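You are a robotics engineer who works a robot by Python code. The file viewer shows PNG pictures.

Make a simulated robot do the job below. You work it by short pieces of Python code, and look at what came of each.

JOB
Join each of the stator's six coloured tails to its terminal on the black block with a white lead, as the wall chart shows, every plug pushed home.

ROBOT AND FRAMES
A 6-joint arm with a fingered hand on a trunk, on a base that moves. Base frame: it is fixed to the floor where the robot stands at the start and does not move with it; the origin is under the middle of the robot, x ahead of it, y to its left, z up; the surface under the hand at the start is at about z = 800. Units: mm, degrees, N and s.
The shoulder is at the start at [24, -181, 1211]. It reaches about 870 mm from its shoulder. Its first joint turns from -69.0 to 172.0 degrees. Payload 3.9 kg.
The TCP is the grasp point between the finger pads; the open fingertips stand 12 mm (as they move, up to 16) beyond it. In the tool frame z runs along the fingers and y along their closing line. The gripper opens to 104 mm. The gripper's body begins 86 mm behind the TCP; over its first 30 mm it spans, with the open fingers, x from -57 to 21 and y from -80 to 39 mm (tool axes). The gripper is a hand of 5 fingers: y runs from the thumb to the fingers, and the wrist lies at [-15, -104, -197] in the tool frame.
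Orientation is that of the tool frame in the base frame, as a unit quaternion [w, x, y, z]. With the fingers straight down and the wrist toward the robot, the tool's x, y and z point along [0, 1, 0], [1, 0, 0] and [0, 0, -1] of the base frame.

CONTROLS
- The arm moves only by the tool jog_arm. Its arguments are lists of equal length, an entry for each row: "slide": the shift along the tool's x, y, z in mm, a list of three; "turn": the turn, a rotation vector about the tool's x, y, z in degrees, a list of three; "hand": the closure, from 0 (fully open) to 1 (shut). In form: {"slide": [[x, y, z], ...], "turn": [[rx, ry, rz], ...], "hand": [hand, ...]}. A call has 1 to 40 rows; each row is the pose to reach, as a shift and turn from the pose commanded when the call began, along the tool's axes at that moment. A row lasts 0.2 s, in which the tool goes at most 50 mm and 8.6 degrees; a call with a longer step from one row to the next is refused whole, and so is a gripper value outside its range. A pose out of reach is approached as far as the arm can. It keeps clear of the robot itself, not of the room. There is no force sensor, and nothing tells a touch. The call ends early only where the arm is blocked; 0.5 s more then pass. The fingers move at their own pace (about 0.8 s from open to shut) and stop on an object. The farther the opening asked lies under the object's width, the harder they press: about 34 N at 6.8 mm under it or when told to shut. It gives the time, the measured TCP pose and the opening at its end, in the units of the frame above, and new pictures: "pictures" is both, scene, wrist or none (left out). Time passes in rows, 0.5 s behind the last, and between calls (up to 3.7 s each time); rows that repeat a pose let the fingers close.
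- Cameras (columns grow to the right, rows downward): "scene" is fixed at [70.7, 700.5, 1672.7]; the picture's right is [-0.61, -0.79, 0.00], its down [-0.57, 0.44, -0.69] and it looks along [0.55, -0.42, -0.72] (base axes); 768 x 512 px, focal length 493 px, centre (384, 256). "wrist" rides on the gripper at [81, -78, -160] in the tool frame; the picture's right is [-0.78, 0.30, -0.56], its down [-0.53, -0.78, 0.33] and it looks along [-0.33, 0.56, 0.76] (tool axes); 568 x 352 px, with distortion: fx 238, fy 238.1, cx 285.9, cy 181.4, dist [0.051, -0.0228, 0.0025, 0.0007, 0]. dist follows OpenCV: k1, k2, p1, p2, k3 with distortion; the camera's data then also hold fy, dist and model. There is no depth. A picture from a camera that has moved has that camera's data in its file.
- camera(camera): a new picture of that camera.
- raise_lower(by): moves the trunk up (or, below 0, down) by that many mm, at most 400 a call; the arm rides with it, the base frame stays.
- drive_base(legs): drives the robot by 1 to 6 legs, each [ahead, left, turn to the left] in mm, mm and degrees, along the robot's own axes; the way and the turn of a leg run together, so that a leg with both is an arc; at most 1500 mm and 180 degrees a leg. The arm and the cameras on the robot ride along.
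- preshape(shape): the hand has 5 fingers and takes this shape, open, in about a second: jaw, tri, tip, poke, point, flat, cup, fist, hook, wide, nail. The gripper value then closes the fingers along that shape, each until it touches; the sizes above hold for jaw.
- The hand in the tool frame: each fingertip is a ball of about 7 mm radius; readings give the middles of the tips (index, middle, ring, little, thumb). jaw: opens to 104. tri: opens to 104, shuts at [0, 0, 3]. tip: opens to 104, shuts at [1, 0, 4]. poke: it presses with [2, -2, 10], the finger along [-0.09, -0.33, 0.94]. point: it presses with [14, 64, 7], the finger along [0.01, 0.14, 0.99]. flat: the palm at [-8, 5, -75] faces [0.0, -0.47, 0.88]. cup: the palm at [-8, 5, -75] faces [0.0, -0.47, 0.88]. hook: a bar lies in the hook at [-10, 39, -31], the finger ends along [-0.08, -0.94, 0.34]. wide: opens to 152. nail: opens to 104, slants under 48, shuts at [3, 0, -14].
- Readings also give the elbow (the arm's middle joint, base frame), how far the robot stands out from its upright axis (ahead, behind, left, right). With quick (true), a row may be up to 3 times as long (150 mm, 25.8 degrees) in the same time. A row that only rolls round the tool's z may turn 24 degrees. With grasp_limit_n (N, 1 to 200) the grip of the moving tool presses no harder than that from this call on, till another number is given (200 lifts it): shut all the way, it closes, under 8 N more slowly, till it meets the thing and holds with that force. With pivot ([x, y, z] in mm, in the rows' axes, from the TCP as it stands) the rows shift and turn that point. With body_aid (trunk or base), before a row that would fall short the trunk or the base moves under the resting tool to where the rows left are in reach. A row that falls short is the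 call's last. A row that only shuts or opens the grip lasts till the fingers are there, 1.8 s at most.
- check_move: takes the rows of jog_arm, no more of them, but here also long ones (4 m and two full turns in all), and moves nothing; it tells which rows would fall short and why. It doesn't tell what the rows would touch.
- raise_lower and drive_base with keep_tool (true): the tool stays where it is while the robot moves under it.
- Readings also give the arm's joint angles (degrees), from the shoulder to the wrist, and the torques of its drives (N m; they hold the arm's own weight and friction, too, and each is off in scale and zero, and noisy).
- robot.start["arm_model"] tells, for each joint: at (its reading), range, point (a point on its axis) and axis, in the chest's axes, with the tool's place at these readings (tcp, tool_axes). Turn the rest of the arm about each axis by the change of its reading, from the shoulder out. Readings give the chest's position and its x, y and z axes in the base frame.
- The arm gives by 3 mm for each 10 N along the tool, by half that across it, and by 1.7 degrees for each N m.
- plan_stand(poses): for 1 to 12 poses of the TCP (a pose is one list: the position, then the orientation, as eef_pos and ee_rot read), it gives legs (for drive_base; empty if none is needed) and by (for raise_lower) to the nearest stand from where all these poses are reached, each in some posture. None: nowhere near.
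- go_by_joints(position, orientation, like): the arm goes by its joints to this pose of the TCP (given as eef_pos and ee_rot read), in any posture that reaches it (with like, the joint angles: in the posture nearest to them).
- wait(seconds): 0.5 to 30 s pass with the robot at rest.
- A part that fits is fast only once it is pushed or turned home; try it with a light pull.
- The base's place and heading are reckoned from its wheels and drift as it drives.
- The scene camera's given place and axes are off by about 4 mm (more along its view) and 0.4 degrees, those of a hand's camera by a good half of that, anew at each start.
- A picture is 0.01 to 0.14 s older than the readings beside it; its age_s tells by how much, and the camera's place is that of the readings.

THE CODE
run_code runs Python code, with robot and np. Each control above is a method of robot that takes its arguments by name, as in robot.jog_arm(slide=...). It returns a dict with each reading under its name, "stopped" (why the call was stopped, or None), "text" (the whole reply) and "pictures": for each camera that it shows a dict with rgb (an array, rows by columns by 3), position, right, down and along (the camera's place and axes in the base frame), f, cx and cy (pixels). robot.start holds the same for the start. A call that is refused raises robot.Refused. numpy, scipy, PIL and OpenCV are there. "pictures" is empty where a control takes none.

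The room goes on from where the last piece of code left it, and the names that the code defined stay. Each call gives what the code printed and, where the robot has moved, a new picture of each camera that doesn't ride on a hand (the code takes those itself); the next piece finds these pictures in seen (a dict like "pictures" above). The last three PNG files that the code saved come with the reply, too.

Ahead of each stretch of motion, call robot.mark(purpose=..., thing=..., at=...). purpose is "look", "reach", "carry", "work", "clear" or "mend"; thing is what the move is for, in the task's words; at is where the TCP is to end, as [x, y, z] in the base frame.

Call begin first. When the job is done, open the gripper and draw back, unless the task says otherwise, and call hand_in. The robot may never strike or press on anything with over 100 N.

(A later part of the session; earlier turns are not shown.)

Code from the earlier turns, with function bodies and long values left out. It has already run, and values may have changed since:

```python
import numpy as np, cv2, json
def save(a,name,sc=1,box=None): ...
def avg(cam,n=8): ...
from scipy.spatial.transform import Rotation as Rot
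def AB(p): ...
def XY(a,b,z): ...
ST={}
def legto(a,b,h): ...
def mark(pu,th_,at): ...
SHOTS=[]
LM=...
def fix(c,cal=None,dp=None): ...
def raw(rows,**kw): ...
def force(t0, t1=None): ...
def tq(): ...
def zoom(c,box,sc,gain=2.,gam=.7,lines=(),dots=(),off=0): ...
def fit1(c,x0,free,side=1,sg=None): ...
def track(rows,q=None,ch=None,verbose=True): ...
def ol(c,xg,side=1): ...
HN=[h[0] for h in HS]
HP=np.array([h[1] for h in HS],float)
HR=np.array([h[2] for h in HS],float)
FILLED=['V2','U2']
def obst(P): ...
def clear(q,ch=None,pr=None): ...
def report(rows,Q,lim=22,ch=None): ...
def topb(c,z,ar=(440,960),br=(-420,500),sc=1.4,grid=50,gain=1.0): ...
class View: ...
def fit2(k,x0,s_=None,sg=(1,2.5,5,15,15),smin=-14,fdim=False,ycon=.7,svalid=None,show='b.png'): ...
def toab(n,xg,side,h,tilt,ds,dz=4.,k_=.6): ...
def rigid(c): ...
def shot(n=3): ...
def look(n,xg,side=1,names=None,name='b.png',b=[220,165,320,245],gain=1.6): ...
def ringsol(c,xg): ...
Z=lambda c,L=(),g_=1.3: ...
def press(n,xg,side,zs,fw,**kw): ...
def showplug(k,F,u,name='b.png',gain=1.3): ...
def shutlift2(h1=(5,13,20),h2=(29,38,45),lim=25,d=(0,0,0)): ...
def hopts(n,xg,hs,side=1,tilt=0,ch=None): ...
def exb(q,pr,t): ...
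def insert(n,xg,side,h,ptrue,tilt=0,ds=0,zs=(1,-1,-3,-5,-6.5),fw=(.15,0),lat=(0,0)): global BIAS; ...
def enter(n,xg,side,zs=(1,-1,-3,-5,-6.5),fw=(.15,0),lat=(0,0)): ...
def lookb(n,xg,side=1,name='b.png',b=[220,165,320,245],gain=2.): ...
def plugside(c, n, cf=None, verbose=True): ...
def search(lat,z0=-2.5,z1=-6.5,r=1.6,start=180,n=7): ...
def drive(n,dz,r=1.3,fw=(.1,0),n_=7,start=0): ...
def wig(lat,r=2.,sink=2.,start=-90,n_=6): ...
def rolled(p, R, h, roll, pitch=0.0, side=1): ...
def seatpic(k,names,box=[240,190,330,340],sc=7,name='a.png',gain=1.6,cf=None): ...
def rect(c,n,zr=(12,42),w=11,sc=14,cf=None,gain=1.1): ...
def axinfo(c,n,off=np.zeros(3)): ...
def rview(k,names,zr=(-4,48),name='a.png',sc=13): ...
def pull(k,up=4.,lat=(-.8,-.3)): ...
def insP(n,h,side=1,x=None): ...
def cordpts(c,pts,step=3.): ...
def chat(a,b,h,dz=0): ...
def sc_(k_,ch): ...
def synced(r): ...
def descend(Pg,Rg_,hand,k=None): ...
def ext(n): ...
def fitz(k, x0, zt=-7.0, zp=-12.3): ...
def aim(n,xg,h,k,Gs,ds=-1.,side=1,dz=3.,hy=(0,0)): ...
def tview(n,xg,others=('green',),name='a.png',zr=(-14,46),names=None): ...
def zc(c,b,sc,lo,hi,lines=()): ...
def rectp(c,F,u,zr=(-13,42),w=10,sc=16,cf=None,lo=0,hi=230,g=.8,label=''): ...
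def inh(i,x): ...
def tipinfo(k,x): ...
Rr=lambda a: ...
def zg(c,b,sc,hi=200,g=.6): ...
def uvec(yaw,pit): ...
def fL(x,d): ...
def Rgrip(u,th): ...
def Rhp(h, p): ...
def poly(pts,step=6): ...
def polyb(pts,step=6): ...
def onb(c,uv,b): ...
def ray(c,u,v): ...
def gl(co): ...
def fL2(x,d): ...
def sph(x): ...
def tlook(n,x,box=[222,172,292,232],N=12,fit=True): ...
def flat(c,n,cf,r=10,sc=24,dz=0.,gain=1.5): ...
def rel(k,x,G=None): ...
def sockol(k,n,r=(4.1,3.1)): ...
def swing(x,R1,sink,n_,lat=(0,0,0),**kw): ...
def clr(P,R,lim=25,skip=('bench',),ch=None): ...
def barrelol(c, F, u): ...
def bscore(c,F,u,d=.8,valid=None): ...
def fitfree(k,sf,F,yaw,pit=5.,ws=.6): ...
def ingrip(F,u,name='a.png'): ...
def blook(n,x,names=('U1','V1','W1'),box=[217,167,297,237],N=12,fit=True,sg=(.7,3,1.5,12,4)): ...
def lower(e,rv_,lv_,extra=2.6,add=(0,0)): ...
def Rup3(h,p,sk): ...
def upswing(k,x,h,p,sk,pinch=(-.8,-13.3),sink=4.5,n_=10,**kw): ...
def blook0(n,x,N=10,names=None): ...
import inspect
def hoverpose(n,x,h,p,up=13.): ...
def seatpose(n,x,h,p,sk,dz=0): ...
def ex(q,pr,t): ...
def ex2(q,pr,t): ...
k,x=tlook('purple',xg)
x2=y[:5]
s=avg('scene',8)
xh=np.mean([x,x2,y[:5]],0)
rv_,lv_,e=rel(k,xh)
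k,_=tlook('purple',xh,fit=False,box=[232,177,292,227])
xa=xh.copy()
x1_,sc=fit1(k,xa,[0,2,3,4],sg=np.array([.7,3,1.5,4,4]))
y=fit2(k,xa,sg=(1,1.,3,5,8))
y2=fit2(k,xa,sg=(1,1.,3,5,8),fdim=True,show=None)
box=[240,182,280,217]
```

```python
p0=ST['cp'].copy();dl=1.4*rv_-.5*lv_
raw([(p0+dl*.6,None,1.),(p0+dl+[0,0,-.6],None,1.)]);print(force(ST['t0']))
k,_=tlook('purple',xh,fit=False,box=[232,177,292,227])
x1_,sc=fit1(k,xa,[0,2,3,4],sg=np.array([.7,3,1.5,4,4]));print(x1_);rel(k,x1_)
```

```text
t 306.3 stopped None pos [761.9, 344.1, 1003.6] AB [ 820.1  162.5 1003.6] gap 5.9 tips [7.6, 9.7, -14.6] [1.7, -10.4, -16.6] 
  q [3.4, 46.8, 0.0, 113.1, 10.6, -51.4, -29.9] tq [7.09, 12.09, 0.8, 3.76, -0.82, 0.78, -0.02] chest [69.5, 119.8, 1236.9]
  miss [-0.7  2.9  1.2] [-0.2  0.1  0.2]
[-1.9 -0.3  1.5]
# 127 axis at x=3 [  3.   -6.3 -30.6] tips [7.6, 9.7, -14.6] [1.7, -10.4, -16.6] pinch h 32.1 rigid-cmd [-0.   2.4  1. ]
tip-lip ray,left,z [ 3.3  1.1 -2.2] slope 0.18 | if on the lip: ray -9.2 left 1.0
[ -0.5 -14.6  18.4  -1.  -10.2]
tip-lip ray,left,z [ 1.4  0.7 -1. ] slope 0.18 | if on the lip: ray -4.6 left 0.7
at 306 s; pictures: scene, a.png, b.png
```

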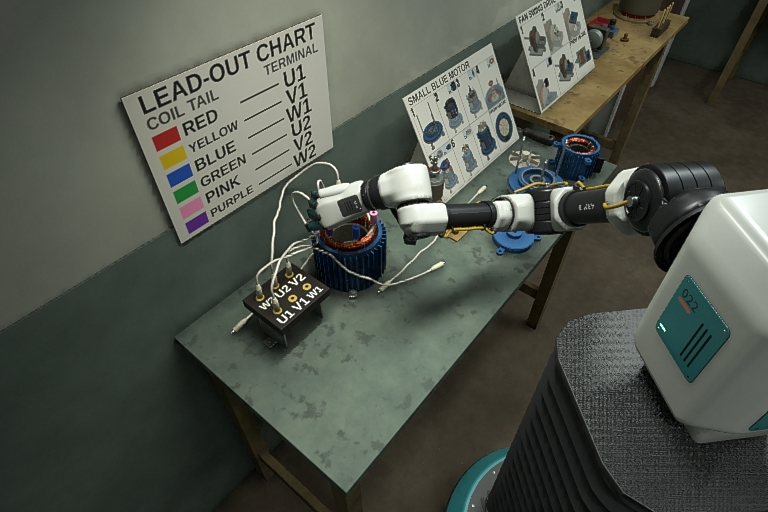

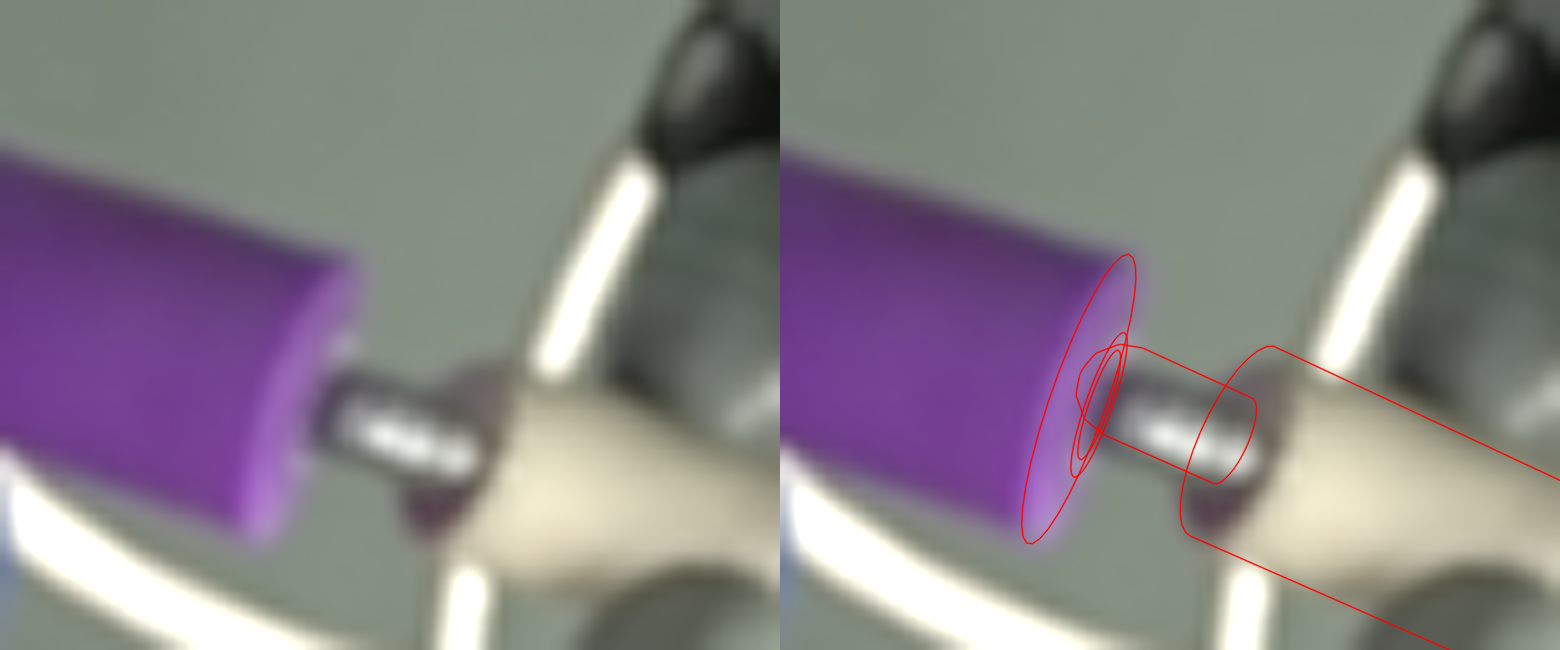

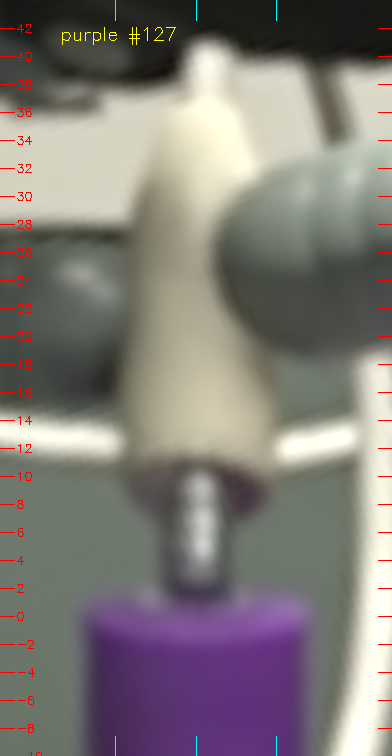

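```python
for pit in(-8,-16):
    xb=np.array([0,-14.6,18.5,pit,-12.])
    x1_,sc=fit1(k,xb,[0,1,2,3,4],sg=np.array([1,1.5,3,12,8]));print(x1_,sc);rel(k,x1_)
y=fit2(k,xb,sg=(1,1.,3,12,8));rel(k,y[:5])
y2=fit2(k,xb,sg=(1,1.,3,12,8),fdim=True,show=None);rel(k,y2[:5])
box=[236,177,316,232]
save(np.hstack([zoom(k,box,12,gain=2.),zoom(k,box,12,gain=2.,lines=ol(k,y[:5],1)+sockol(k,'purple'))]),'a.png')
save(np.hstack([zoom(SHOTS[i],[236,160,330,240],7,gain=2.) for i in(125,126,127)]),'c.png')
```

```text
[  0.4 -13.8  19.4 -11.6 -15. ] 57.764260107911646
tip-lip ray,left,z [-2.2  0.9  0.9] slope 0.18 | if on the lip: ray 3.7 left 0.9
[  0.3 -14.   19.5 -11.8 -15.1] 57.76108623386438
tip-lip ray,left,z [-2.6  0.8  1.1] slope 0.18 | if on the lip: ray 4.1 left 0.8
fit [0.83, -11.25, 17.21, -1.25, -11.59, -0.0, -0.0, 0.0, 5.75, 9.59, 2.61] sd [0.6, 1.2, 0.4, 1.6, 1.0] cost 112.7 tip [ 29.3  -4.6 -11.8]
tip-lip ray,left,z [ 4.9  0.1 -1.5] slope 0.18 | if on the lip: ray -4.3 left 0.1
fit [0.13, -13.46, 18.97, -3.96, -13.51, -0.0, 0.0, 0.0, 5.54, 9.05, 2.99] sd [0.5, 1.0, 0.7, 1.8, 1.0] cost 79.2 tip [ 30.7  -6.5 -15.4]
tip-lip ray,left,z [ 0.8 -0.  -1.1] slope 0.18 | if on the lip: ray -5.7 left -0.0
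at 306 s; pictures: b.png, a.png, c.png
```

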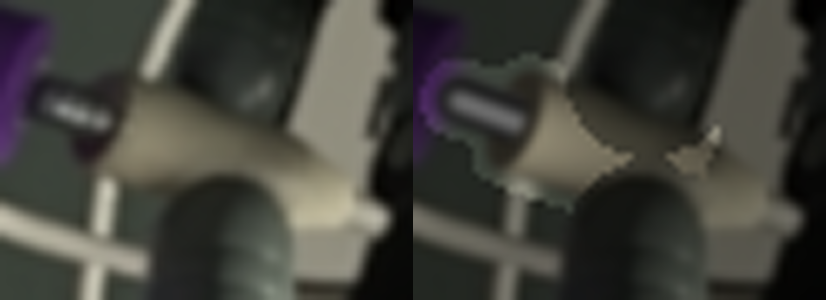

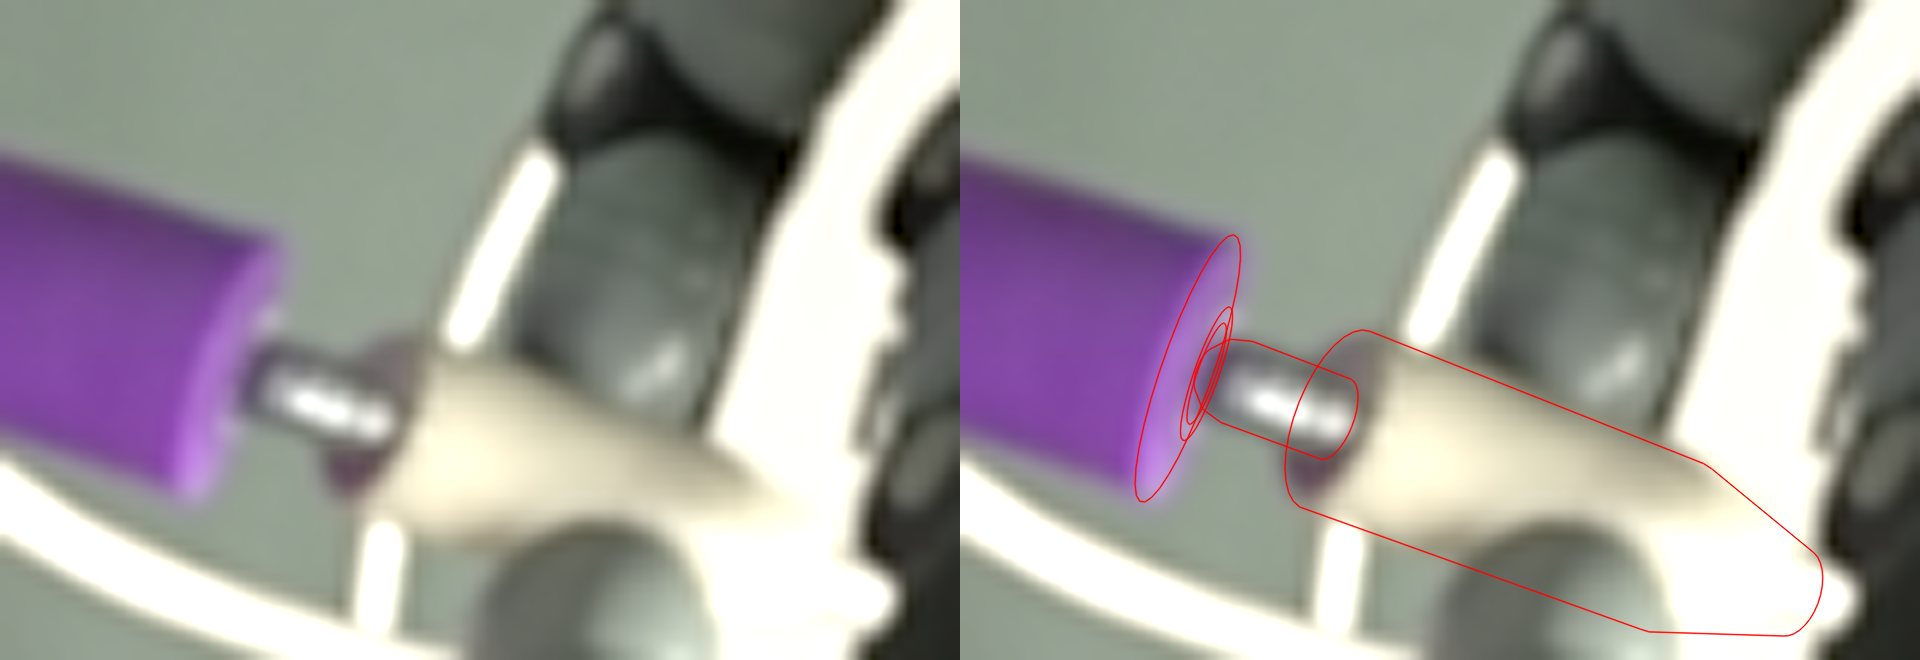

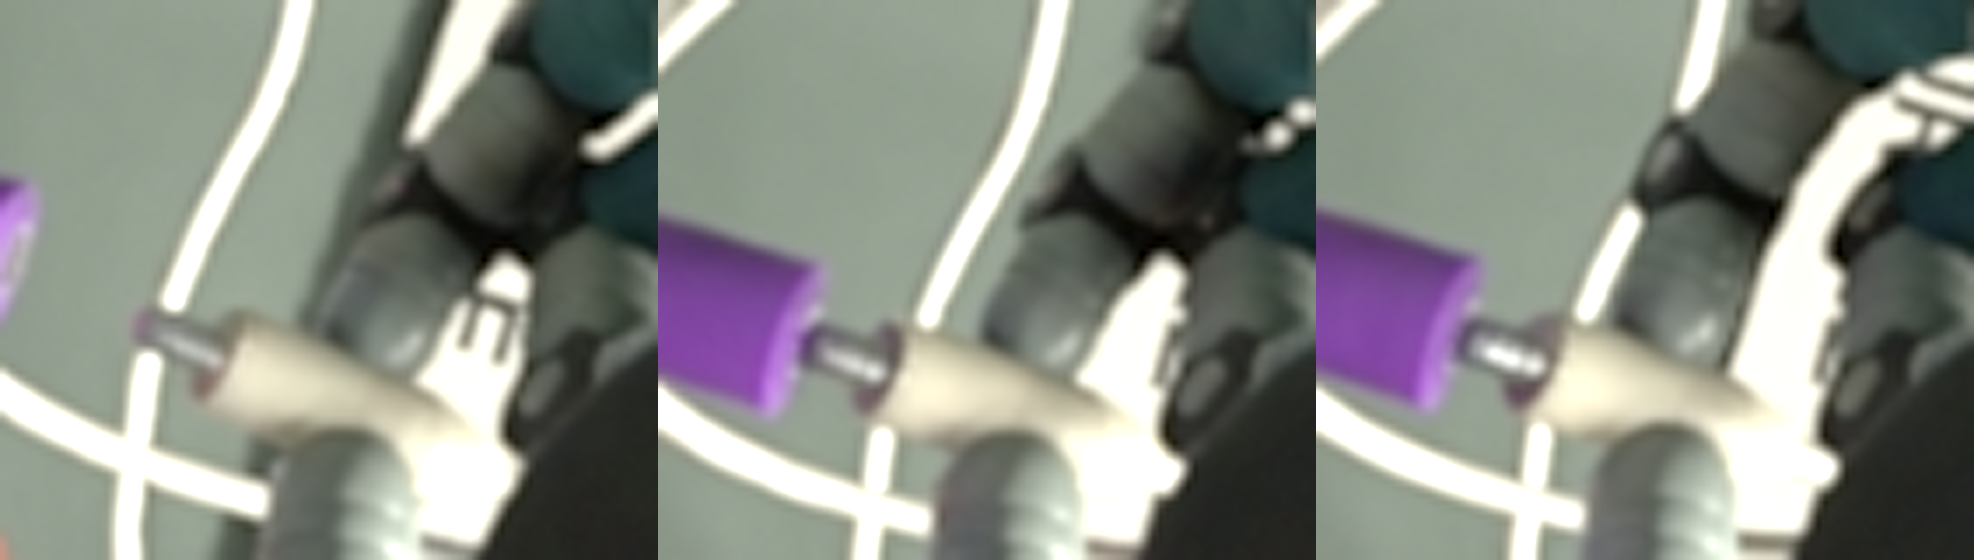

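```python
xc=np.array([.1,-13.4,18.6,-4,-13.])
rel(k,xc)
upswing(k,xc,-12,5,-8,pinch=(-.2,-13.4),sink=4.5)
k=tview('purple',np.array([-.2,-13.4,18.6,5,-8]),others=('red',))
save(zoom(k,[226,160,330,240],9,gain=1.6),'b.png')
```

```text
tip-lip ray,left,z [ 1.1  0.1 -0.9] slope 0.18 | if on the lip: ray -4.1 left 0.1
lateral [-5.3 -1.6 -0. ]
rows 10 err 0 maxstep 7.8 margin 31.0 body 34.5 8 min|q6| 29.0 minq4 103.0 end [ -4.8  37.5 102.5 -49.  -29.3   4.4]
  near: {'blue': (5, 'tMCP', 9)}
t 308.8 stopped None pos [745.7, 336.4, 1011.7] AB [ 802.5  158.6 1011.7] gap 5.3 tips [4.2, 8.7, -13.5] [2.5, -11.9, -14.8] 
  q [-4.9, 37.4, 0.0, 103.5, -48.3, -29.8, 3.3] tq [3.3, 8.76, 0.71, 3.6, 0.25, 0.54, 0.28] chest [68.8, 120.3, 1237.9]
  miss [-2.9  3.   3.4] [-0.1 -0.3  0.1]
[6.2 2.1 7.3]
pin-sock [-1.2 -0.6 -3.9] seen [790.  161.6 985.3]
# 128 axis at x=3 [  3.    0.6 -12.3] tips [4.2, 8.7, -13.5] [2.5, -11.9, -14.8] pinch h 24.4 rigid-cmd [-2.6  3.   3.2]
at 309 s; pictures: scene, a.png, b.png
```

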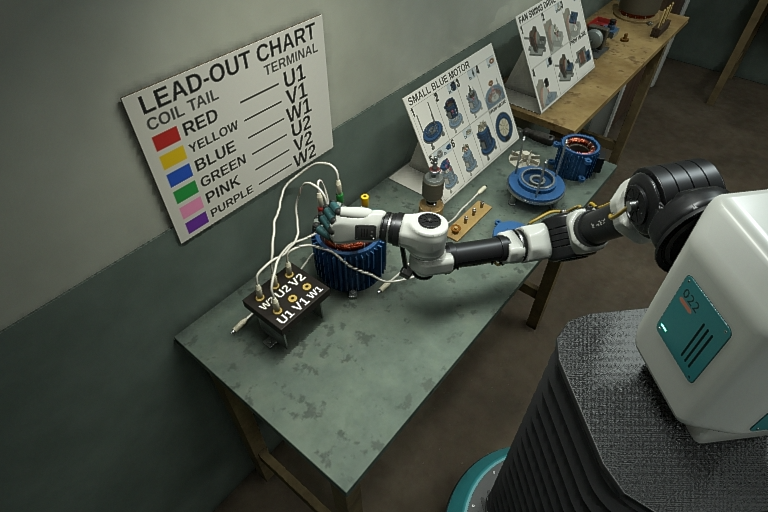

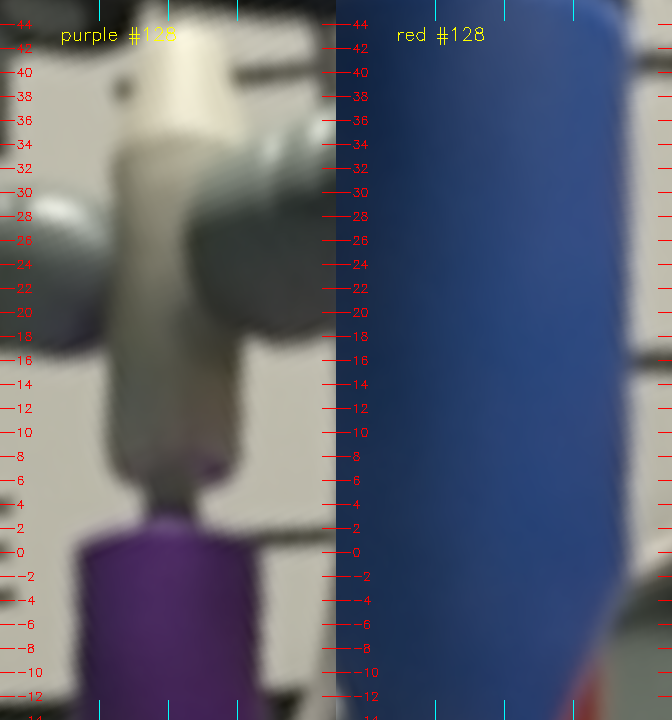

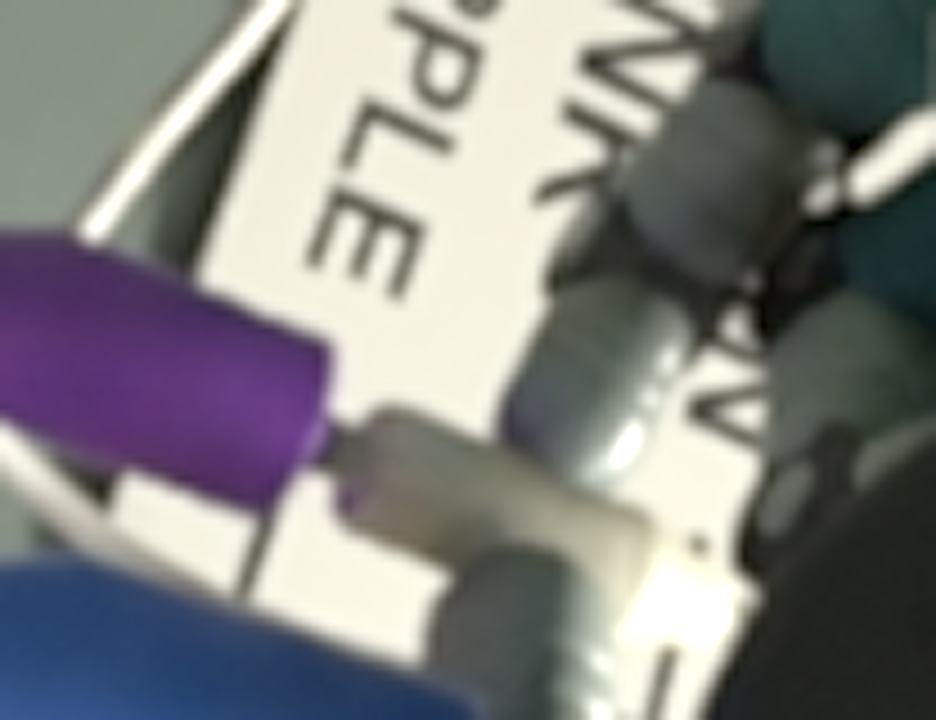

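```python
save(zoom(k,[100,100,450,352],4.5,gain=1.6),'a.png')
s=avg('scene',8);save(zoom(s,[295,180,445,300],8,gain=1.3),'b.png')
print({n:(round(v[0]),v[1]) for n,v in clear(ST['q'],None,(k['p'],k['R'])).items() if v[0]<40})
print({n:(round(v[0]),v[1]) for n,v in clear(ST['q'],None,(k['p']-[0,0,8],k['R'])).items() if v[0]<40})
print(HN,HP,HR)
```

```text
{'pink': (33, 'tMCP'), 'blue': (7, 'tMCP'), 'purple': (17, 'ttip'), 'cord V2': (32, 'imid'), 'cord L1': (33, 'iDIP')}
{'stator': (33, 'tmeta'), 'pink': (30, 'tMCP'), 'blue': (-1, 'tMCP'), 'purple': (9, 'ttip'), 'cord V2': (24, 'imid'), 'cord L1': (26, 'iDIP')}
['tIP', 'tprox', 'tMCP', 'tmeta', 'tbase', 'ttip', 'itip', 'iDIP', 'imid', 'iPIP', 'iprox', 'iMCP', 'cDIP', 'cmid', 'cPIP', 'cprox', 'cMCP', 'ctip', 'cDIP', 'cmid', 'cPIP', 'cprox', 'cMCP', 'ctip', 'cDIP', 'cmid', 'cPIP', 'cprox', 'cMCP', 'ctip', 'palm', 'palm', 'palm', 'palm', 'palm', 'palm', 'flange', 'flange2', 'wrist', 'cam', 'bracket'] [[   3.   -38.   -17. ]
 [   3.   -44.   -35. ]
 [   4.   -49.   -55. ]
 [   5.   -50.   -75. ]
 [   5.   -48.   -95. ]
 [   3.   -16.   -15. ]
 [   3.    13.   -13. ]
 [   3.    31.   -15. ]
 [   4.    39.   -26. ]
 [   5.    46.   -38. ]
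 [   6.    38.   -58. ]
 [   9.    28.   -80. ]
 [  -9.     7.   -30. ]
 [  -9.    20.   -31. ]
 [  -9.    32.   -31. ]
 [  -9.    28.   -58. ]
 [ -12.    25.   -80. ]
 [  -9.    -5.   -47. ]
 [ -26.     7.   -35. ]
 [ -26.    20.   -36. ]
 [ -26.    32.   -36. ]
 [ -26.    28.   -60.5]
 [ -29.    25.   -80. ]
 [ -26.    -5.   -52. ]
 [ -42.     7.   -44. ]
 [ -42.    20.   -45. ]
 [ -42.    32.   -45. ]
 [ -42.    28.   -65. ]
 [ -45.    25.   -80. ]
 [ -42.    -5.   -61. ]
 [   4.    10.   -93. ]
 [   4.   -20.  -108. ]
 [ -17.    10.   -93. ]
 [ -17.   -20.  -108. ]
 [ -40.    10.   -93. ]
 [ -40.   -20.  -108. ]
 [ -15.   -45.  -119. ]
 [ -15.   -75.  -158. ]
 [ -15.  -104.  -197. ]
 [  85.   -84.  -169. ]
 [  45.   -80.  -165. ]] [10. 10. 13. 16. 17.  7.  7.  8.  8.  9. 10. 13.  8.  8.  9. 10. 12.  7.  8.  8.  9. 10. 12.  7.  8.  8.  9. 10. 12.  7. 18. 18. 18. 18. 18. 18. 37. 40. 50.
 24. 18.]
at 309 s; pictures: a.png, b.png
```

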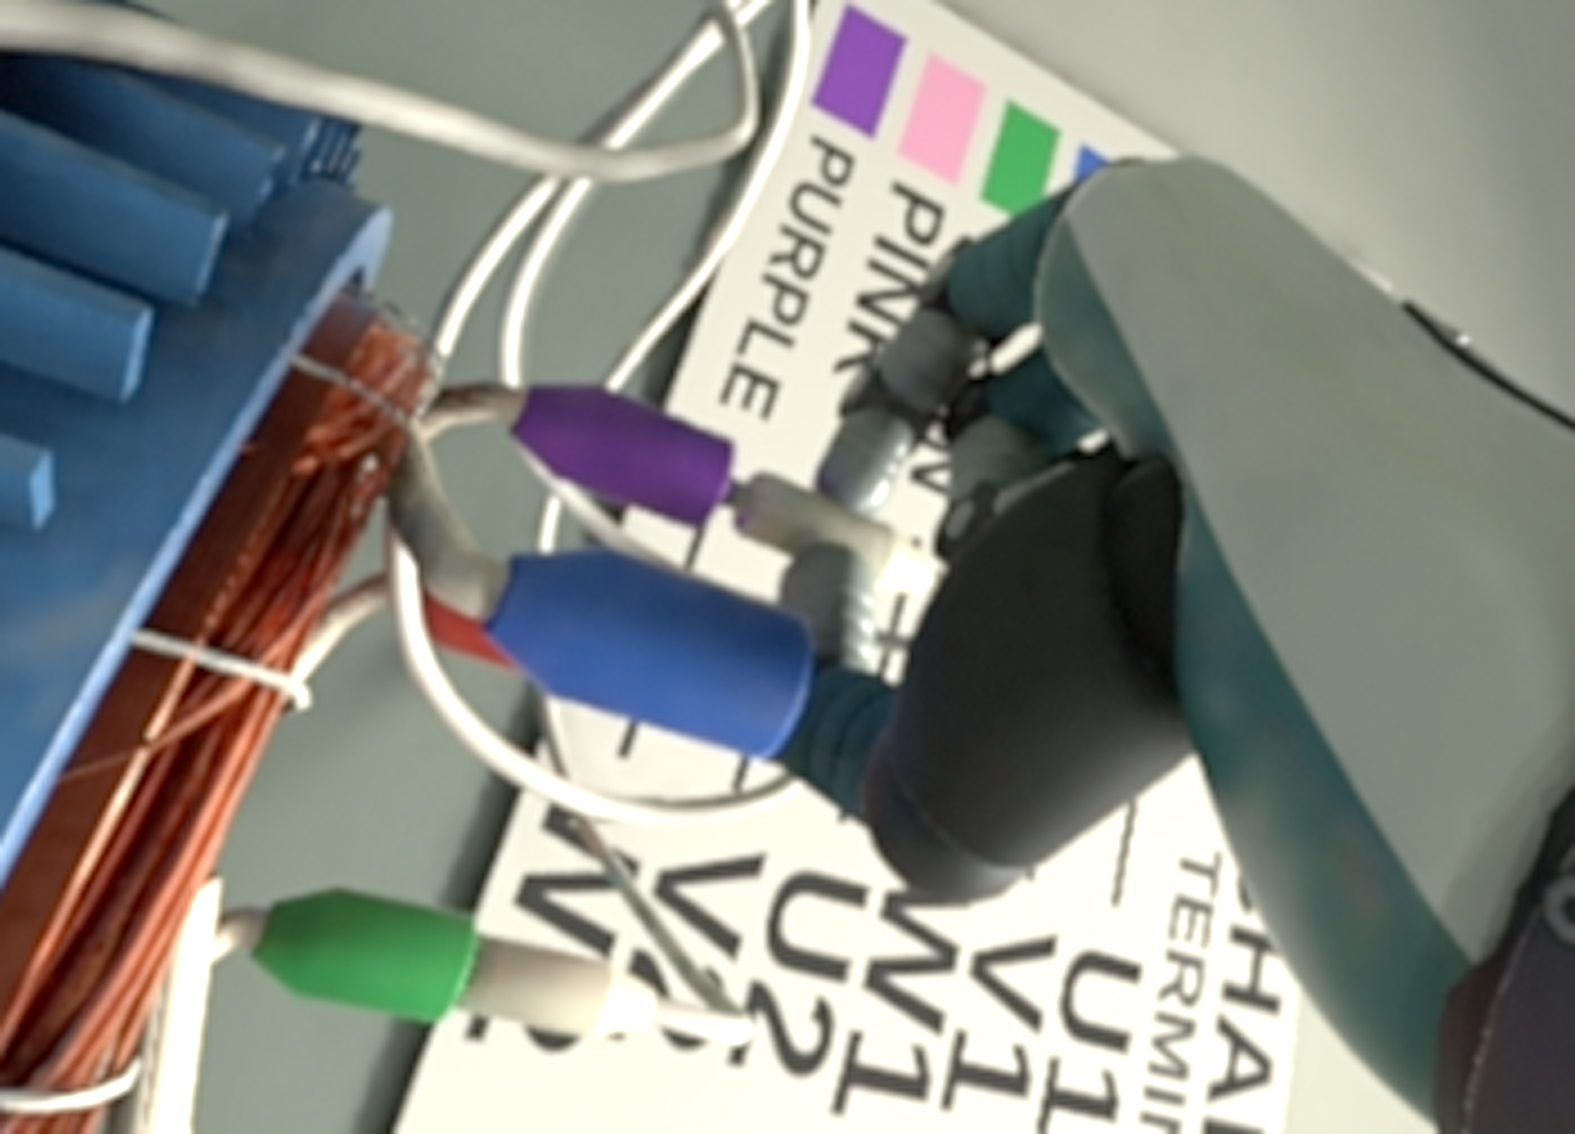

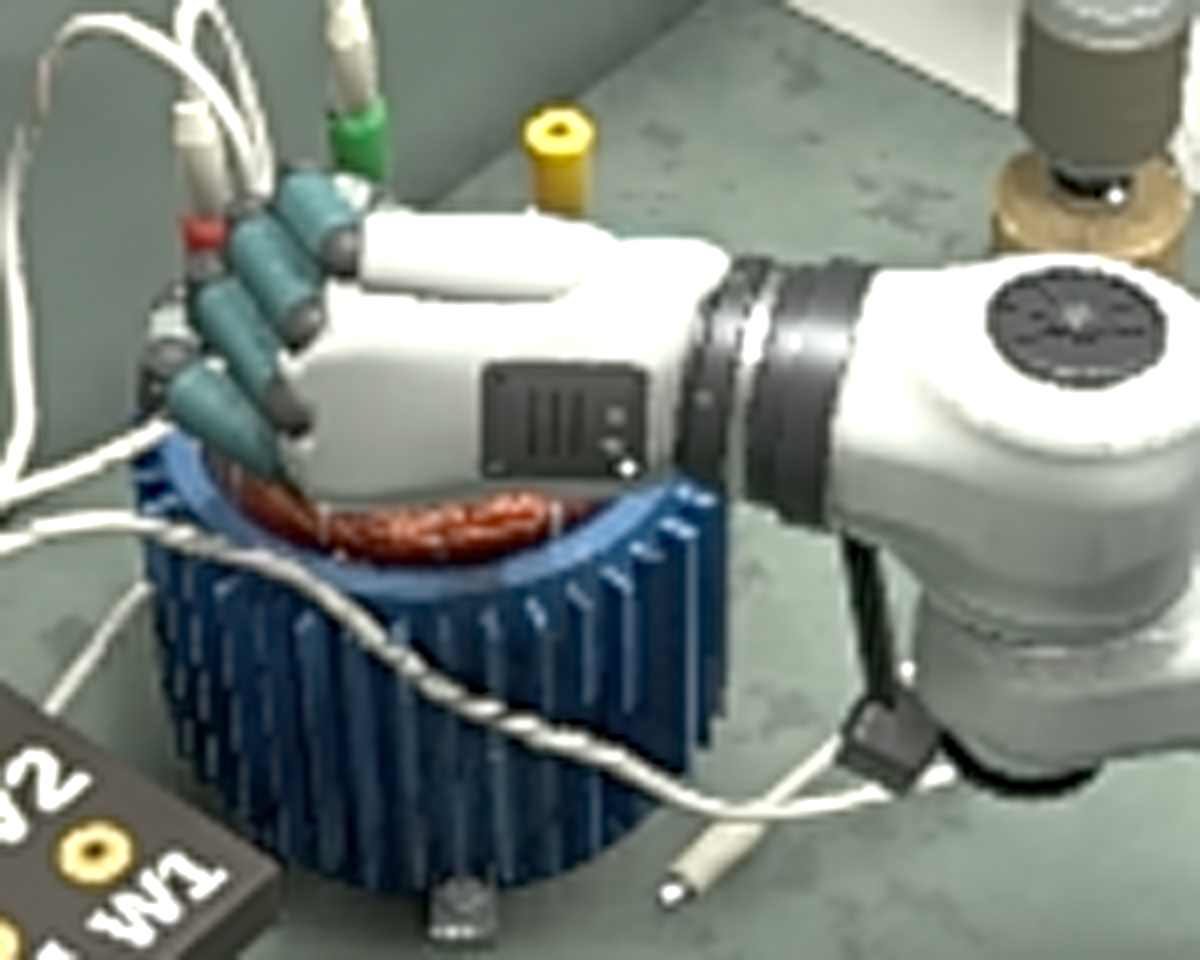

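```python
def about(c_,R1,d,n_,**kw):
    R0=ST['cR'].copy();T=ST['cp']+R0@c_;rvv=Rot.from_matrix(R1@R0.T).as_rotvec();rows=[]
    for t,s_ in n_:
        R=Rot.from_rotvec(rvv*t).as_matrix()@R0;rows.append((T+np.array(d)*s_-R@c_,R,1.))
    return rows
c_=np.array([3,-.2,-13.2])
rows=about(c_,Rup3(-12,11,-3),XY(.3,0,-9.5),[(.4,.08),(.8,.25),(1,.5),(1,.75),(1,.92),(1,1)])
Q,ok=track(rows);report(rows,Q,lim=14)
raw(rows[:2]);ST['t0']=tq()
raw(rows[2:],grasp_limit_n=28);print(force(ST['t0']))
k=tview('purple',np.array([-.2,-13.4,18.6,11,-3]),others=('green',))
save(zoom(k,[100,100,450,352],4.5,gain=1.6),'b.png')
```

```text
rows 6 err 0 maxstep 8.9 margin 36.0 body 33.6 5 min|q6| 31.0 minq4 105.0 end [ -3.6  36.6 107.1 -28.1 -34.6 -16.4]
  near: {'blue': (4, 'tMCP', 5), 'purple': (6, 'itip', 5)}
t 309.7 stopped None pos [745.9, 335.5, 1009.2] AB [ 802.5  157.7 1009.2] gap 5.3 tips [4.2, 8.7, -13.5] [2.5, -11.9, -14.8] 
  q [-3.8, 37.4, 0.0, 108.2, -30.1, -34.7, -14.2] tq [2.85, 8.19, 0.34, 3.68, 0.62, -0.04, 0.24] chest [68.5, 120.5, 1238.0]
  miss [-2.9  1.9  4.4] [ 0.  -0.1  0.3]
t 310.8 stopped None pos [746.7, 336.2, 1002.9] AB [ 803.5  158.2 1002.9] gap 4.8 tips [4.2, 8.7, -13.5] [2.4, -10.7, -15.0] 
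  q [-3.5, 36.8, 0.0, 108.2, -27.8, -35.2, -17.1] tq [1.74, 7.62, 0.59, 2.24, 0.73, 0.15, 0.3] chest [67.5, 119.9, 1237.0]
  miss [-2.3  2.5  5.5] [ 0.1 -0.5  0.2]
[-1.6 -1.4  1.8]
pin-sock [ -0.5  -0.5 -10.6] seen [790.  161.3 984.4]
# 129 axis at x=3 [  3.    0.4 -12.7] tips [4.2, 8.7, -13.5] [2.4, -10.7, -15.0] pinch h 17.5 rigid-cmd [-2.5  2.8  5.1]
at 311 s; pictures: scene, a.png, b.png
```

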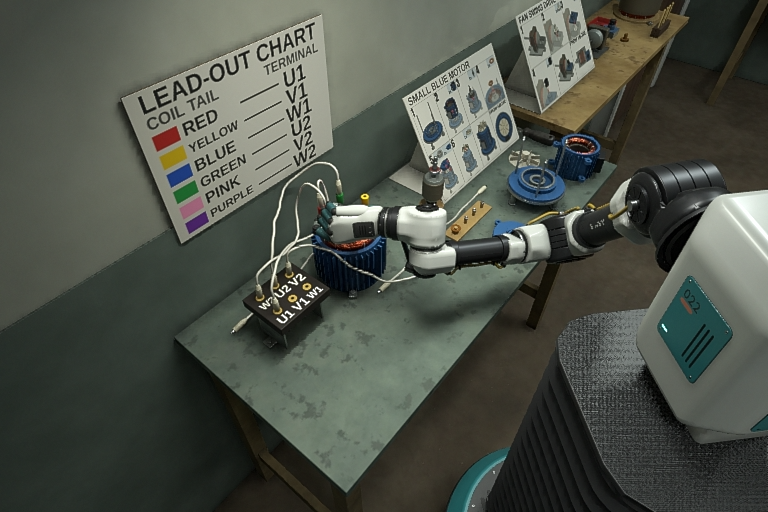

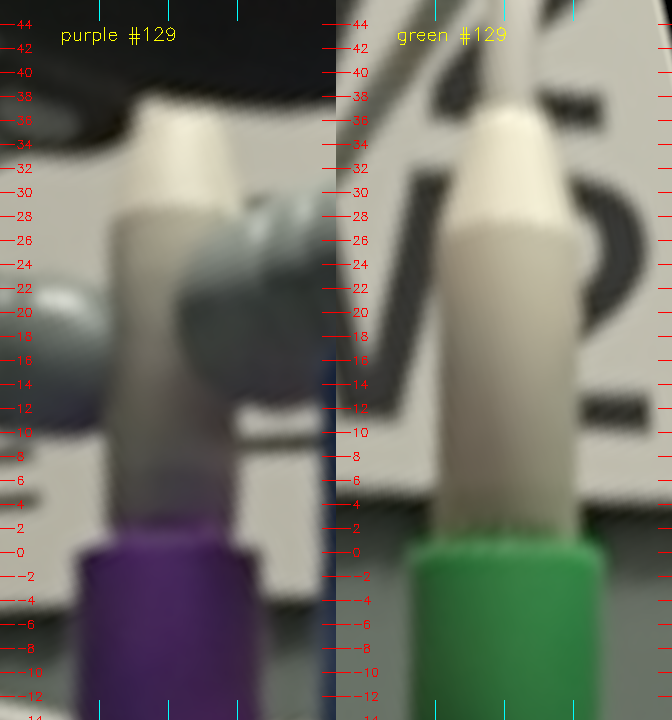

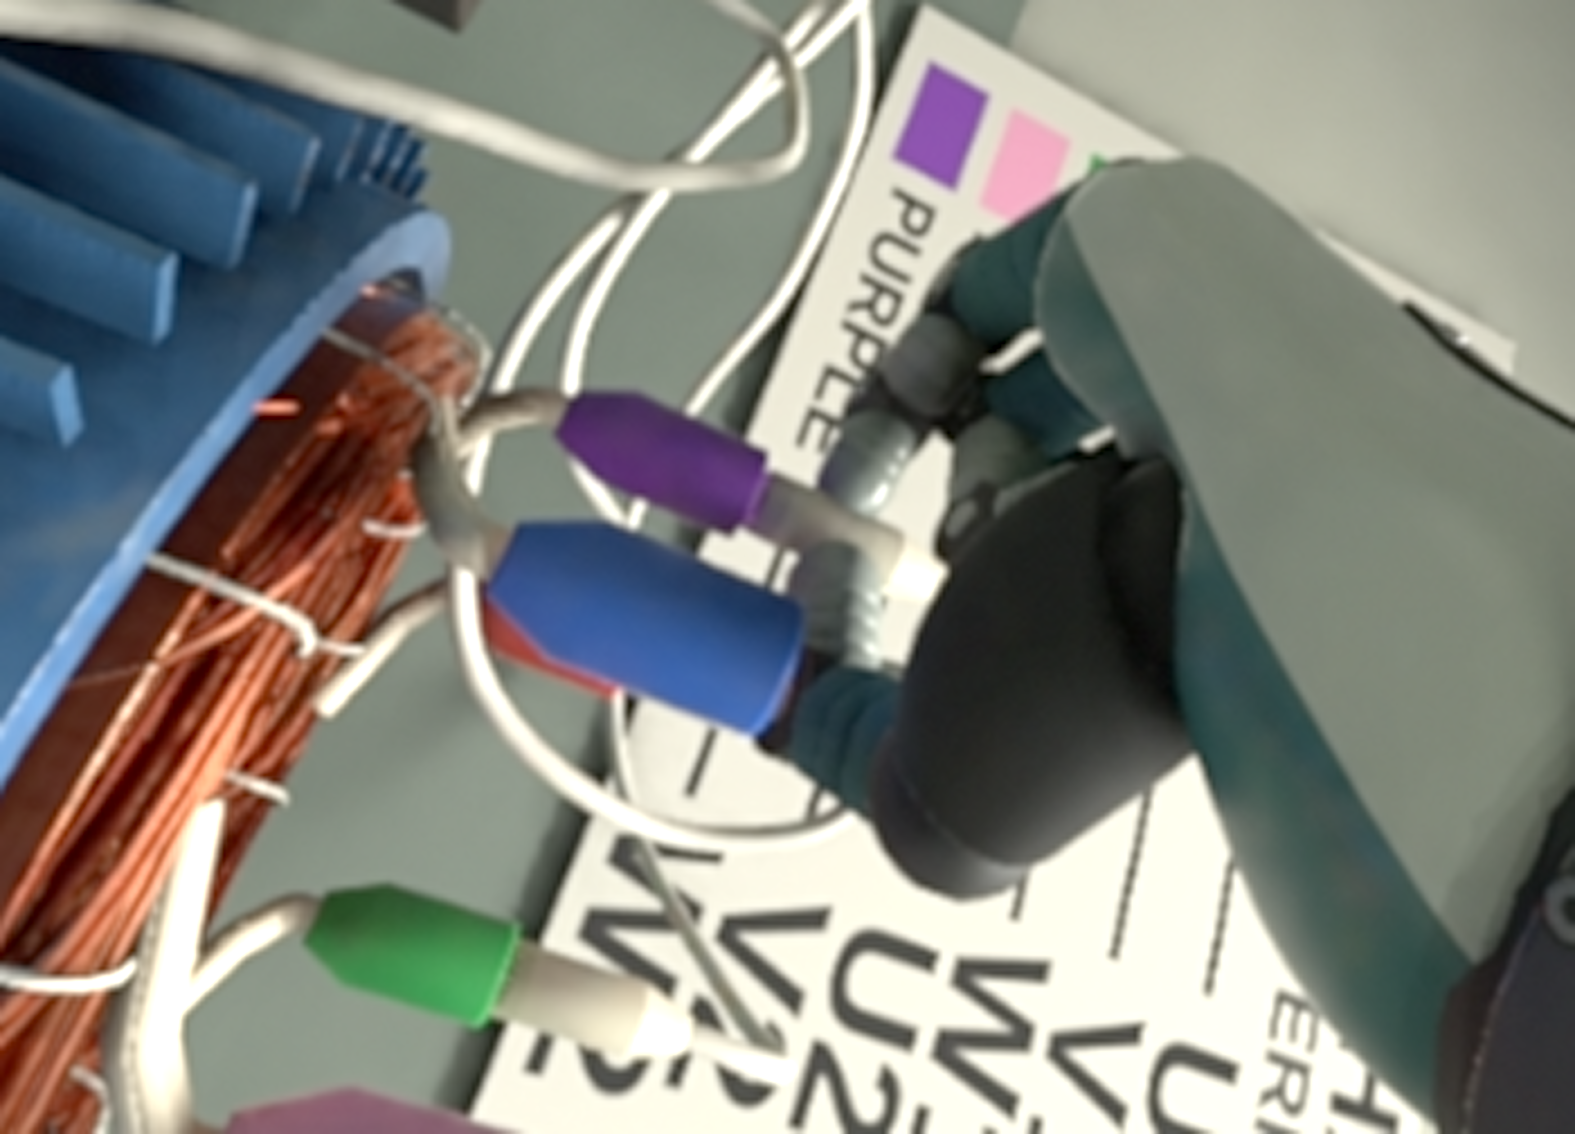

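```python
p0=ST['cp'].copy()
raw([(p0+[0,0,-1.8],None,1.),(p0+[0,0,-3.],None,1.)]);print(force(ST['t0']))
k1=tview('purple',np.array([-.2,-13.4,18.6,11,-3]),others=('green',),name='a.png')
```

```text
t 311.3 stopped None pos [746.3, 334.8, 1001.8] AB [ 802.8  156.9 1001.8] gap 4.8 tips [4.2, 8.7, -13.5] [2.4, -10.7, -15.0] 
  q [-3.6, 36.7, 0.0, 107.8, -28.6, -34.8, -16.6] tq [0.41, 6.45, 0.46, 0.98, 1.41, -0.29, 0.41] chest [67.0, 119.7, 1237.1]
  miss [-2.7  1.1  7.4] [ 0.1 -0.6  0.2]
[-2.  -1.2  5.5]
pin-sock [ -0.6  -0.5 -11.9] seen [790.5 160.7 985. ]
# 130 axis at x=3 [  3.    0.4 -12.5] tips [4.2, 8.7, -13.5] [2.4, -10.7, -15.0] pinch h 16.2 rigid-cmd [-2.2  2.3  7.4]
at 311 s; pictures: scene, a.png
```

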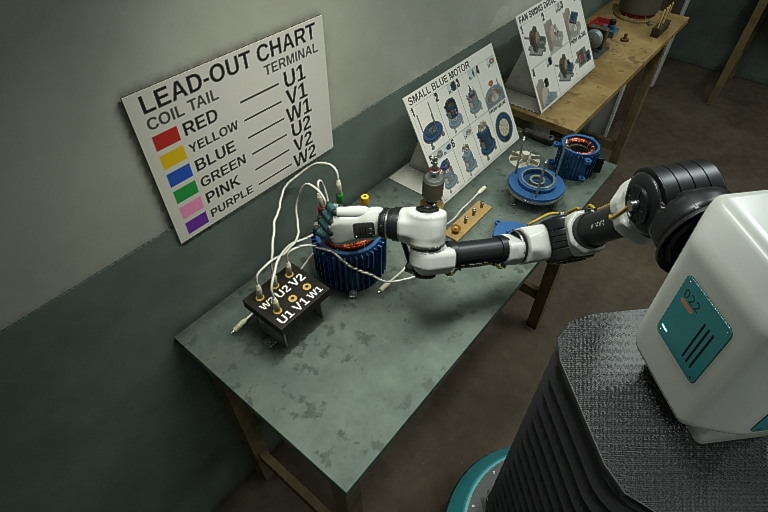

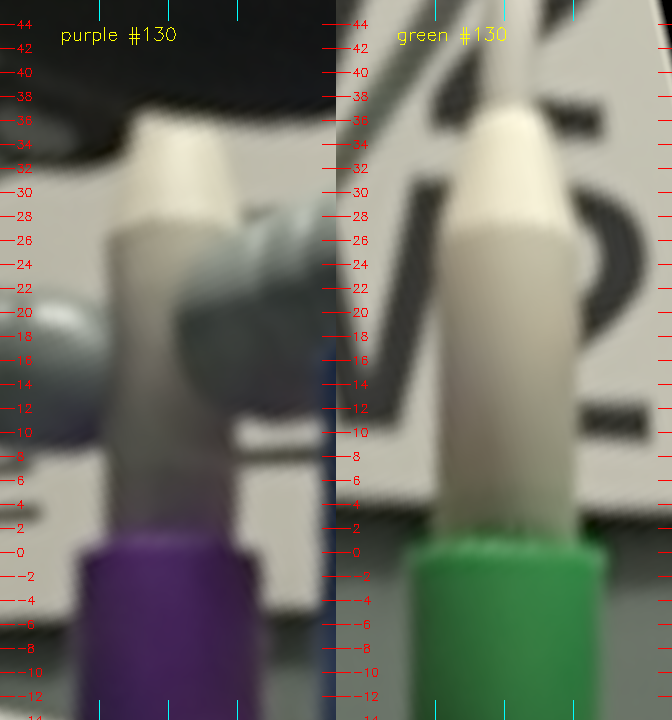

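```python
p0=ST['cp'].copy()
raw([(p0+[0,0,-1.6],None,1.),(p0+[0,0,-2.8],None,1.)]);print(force(ST['t0']))
k=tview('purple',np.array([-.2,-13.4,18.6,11,-3]),others=('green',),name='a.png')
```

```text
t 311.8 stopped None pos [746.0, 335.3, 1001.8] AB [ 802.6  157.5 1001.8] gap 4.8 tips [4.2, 8.7, -13.5] [0.6, -11.1, -15.0] 
  q [-3.6, 36.5, 0.0, 107.6, -28.9, -34.4, -16.3] tq [-1.6, 4.95, 0.48, -0.33, 1.99, -0.46, 0.61] chest [66.5, 118.9, 1237.6]
  miss [-3.   1.6 10.2] [ 0.1 -0.8  0.4]
[-0.9 -1.8  9.4]
pin-sock [ -0.9  -0.2 -12.5] seen [790.3 160.5 985.7]
# 131 axis at x=3 [  3.    0.3 -12.1] tips [4.2, 8.7, -13.5] [0.6, -11.1, -15.0] pinch h 15.5 rigid-cmd [-2.8  2.3 10.3]
at 312 s; pictures: scene, a.png
```

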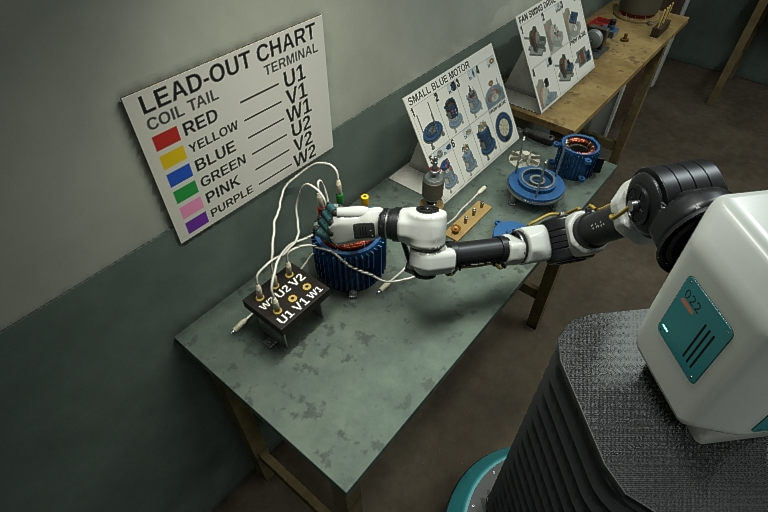

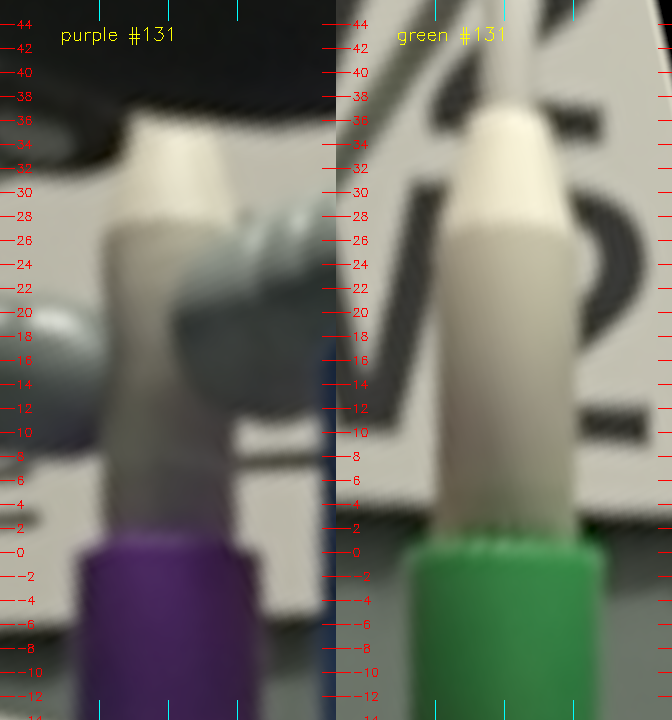

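```python
pull(k,4.5,lat=(.8,-.8))
k=tview('purple',np.array([-.2,-13.4,18.6,11,-3]),others=('green',),name='a.png')
```

```text
t 313.0 stopped None pos [746.6, 335.2, 1003.4] AB [ 803.1  157.3 1003.4] gap 4.5 tips [4.1, 8.0, -12.9] [4.1, -12.1, -14.7] 
  q [-3.5, 36.7, 0.0, 109.3, -26.8, -36.6, -18.4] tq [8.54, 11.31, 0.52, 8.46, -1.64, 1.8, 0.04] chest [69.2, 120.9, 1238.1]
  miss [-0.1  0.5 -3.1] [-0.3 -0.1 -0.1]
F [  0.9  -2.4 -12.4]
pin-sock [-1.5 -0.6 -9.6] seen [791.2 160.3 984.1]
# 132 axis at x=3 [  3.    0.5 -12. ] tips [4.1, 8.0, -12.9] [4.1, -12.1, -14.7] pinch h 18.3 rigid-cmd [-0.   0.4 -3.3]
at 313 s; pictures: scene, a.png
```

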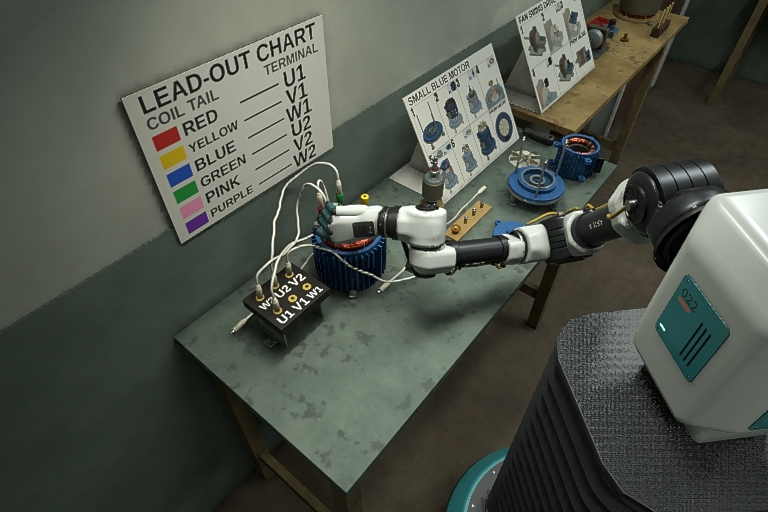

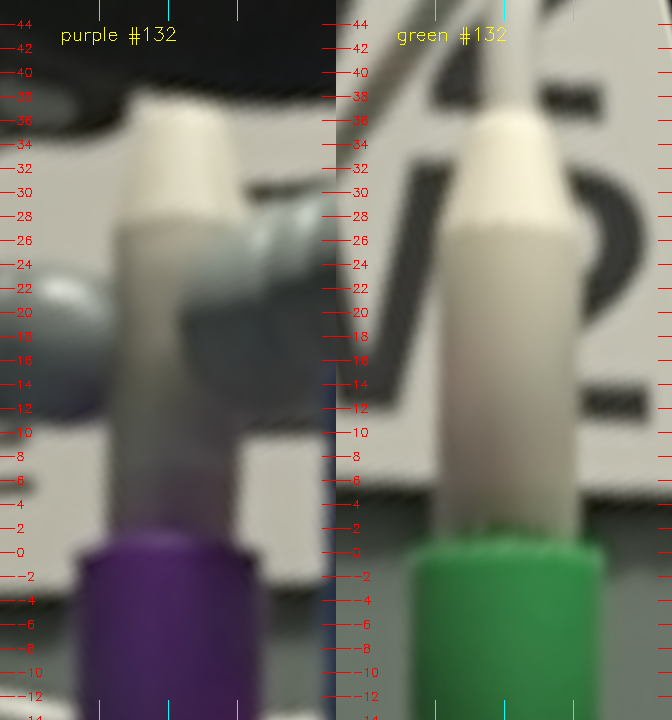

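```python
FILLED.append('purple')
s=avg('scene',12);sf=fix(s)
save(topb(sf,808,ar=(500,900),br=(-520,160),sc=2.6,gain=1.3),'a.png')
save(zoom(s,[420,140,600,270],9,gain=1.3),'b.png')
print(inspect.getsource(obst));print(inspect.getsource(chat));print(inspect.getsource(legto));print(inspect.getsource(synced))
```

```text
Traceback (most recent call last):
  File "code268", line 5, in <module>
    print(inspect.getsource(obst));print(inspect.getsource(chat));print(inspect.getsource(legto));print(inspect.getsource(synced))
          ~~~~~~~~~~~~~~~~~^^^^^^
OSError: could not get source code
at 313 s; pictures: a.png, b.png
```

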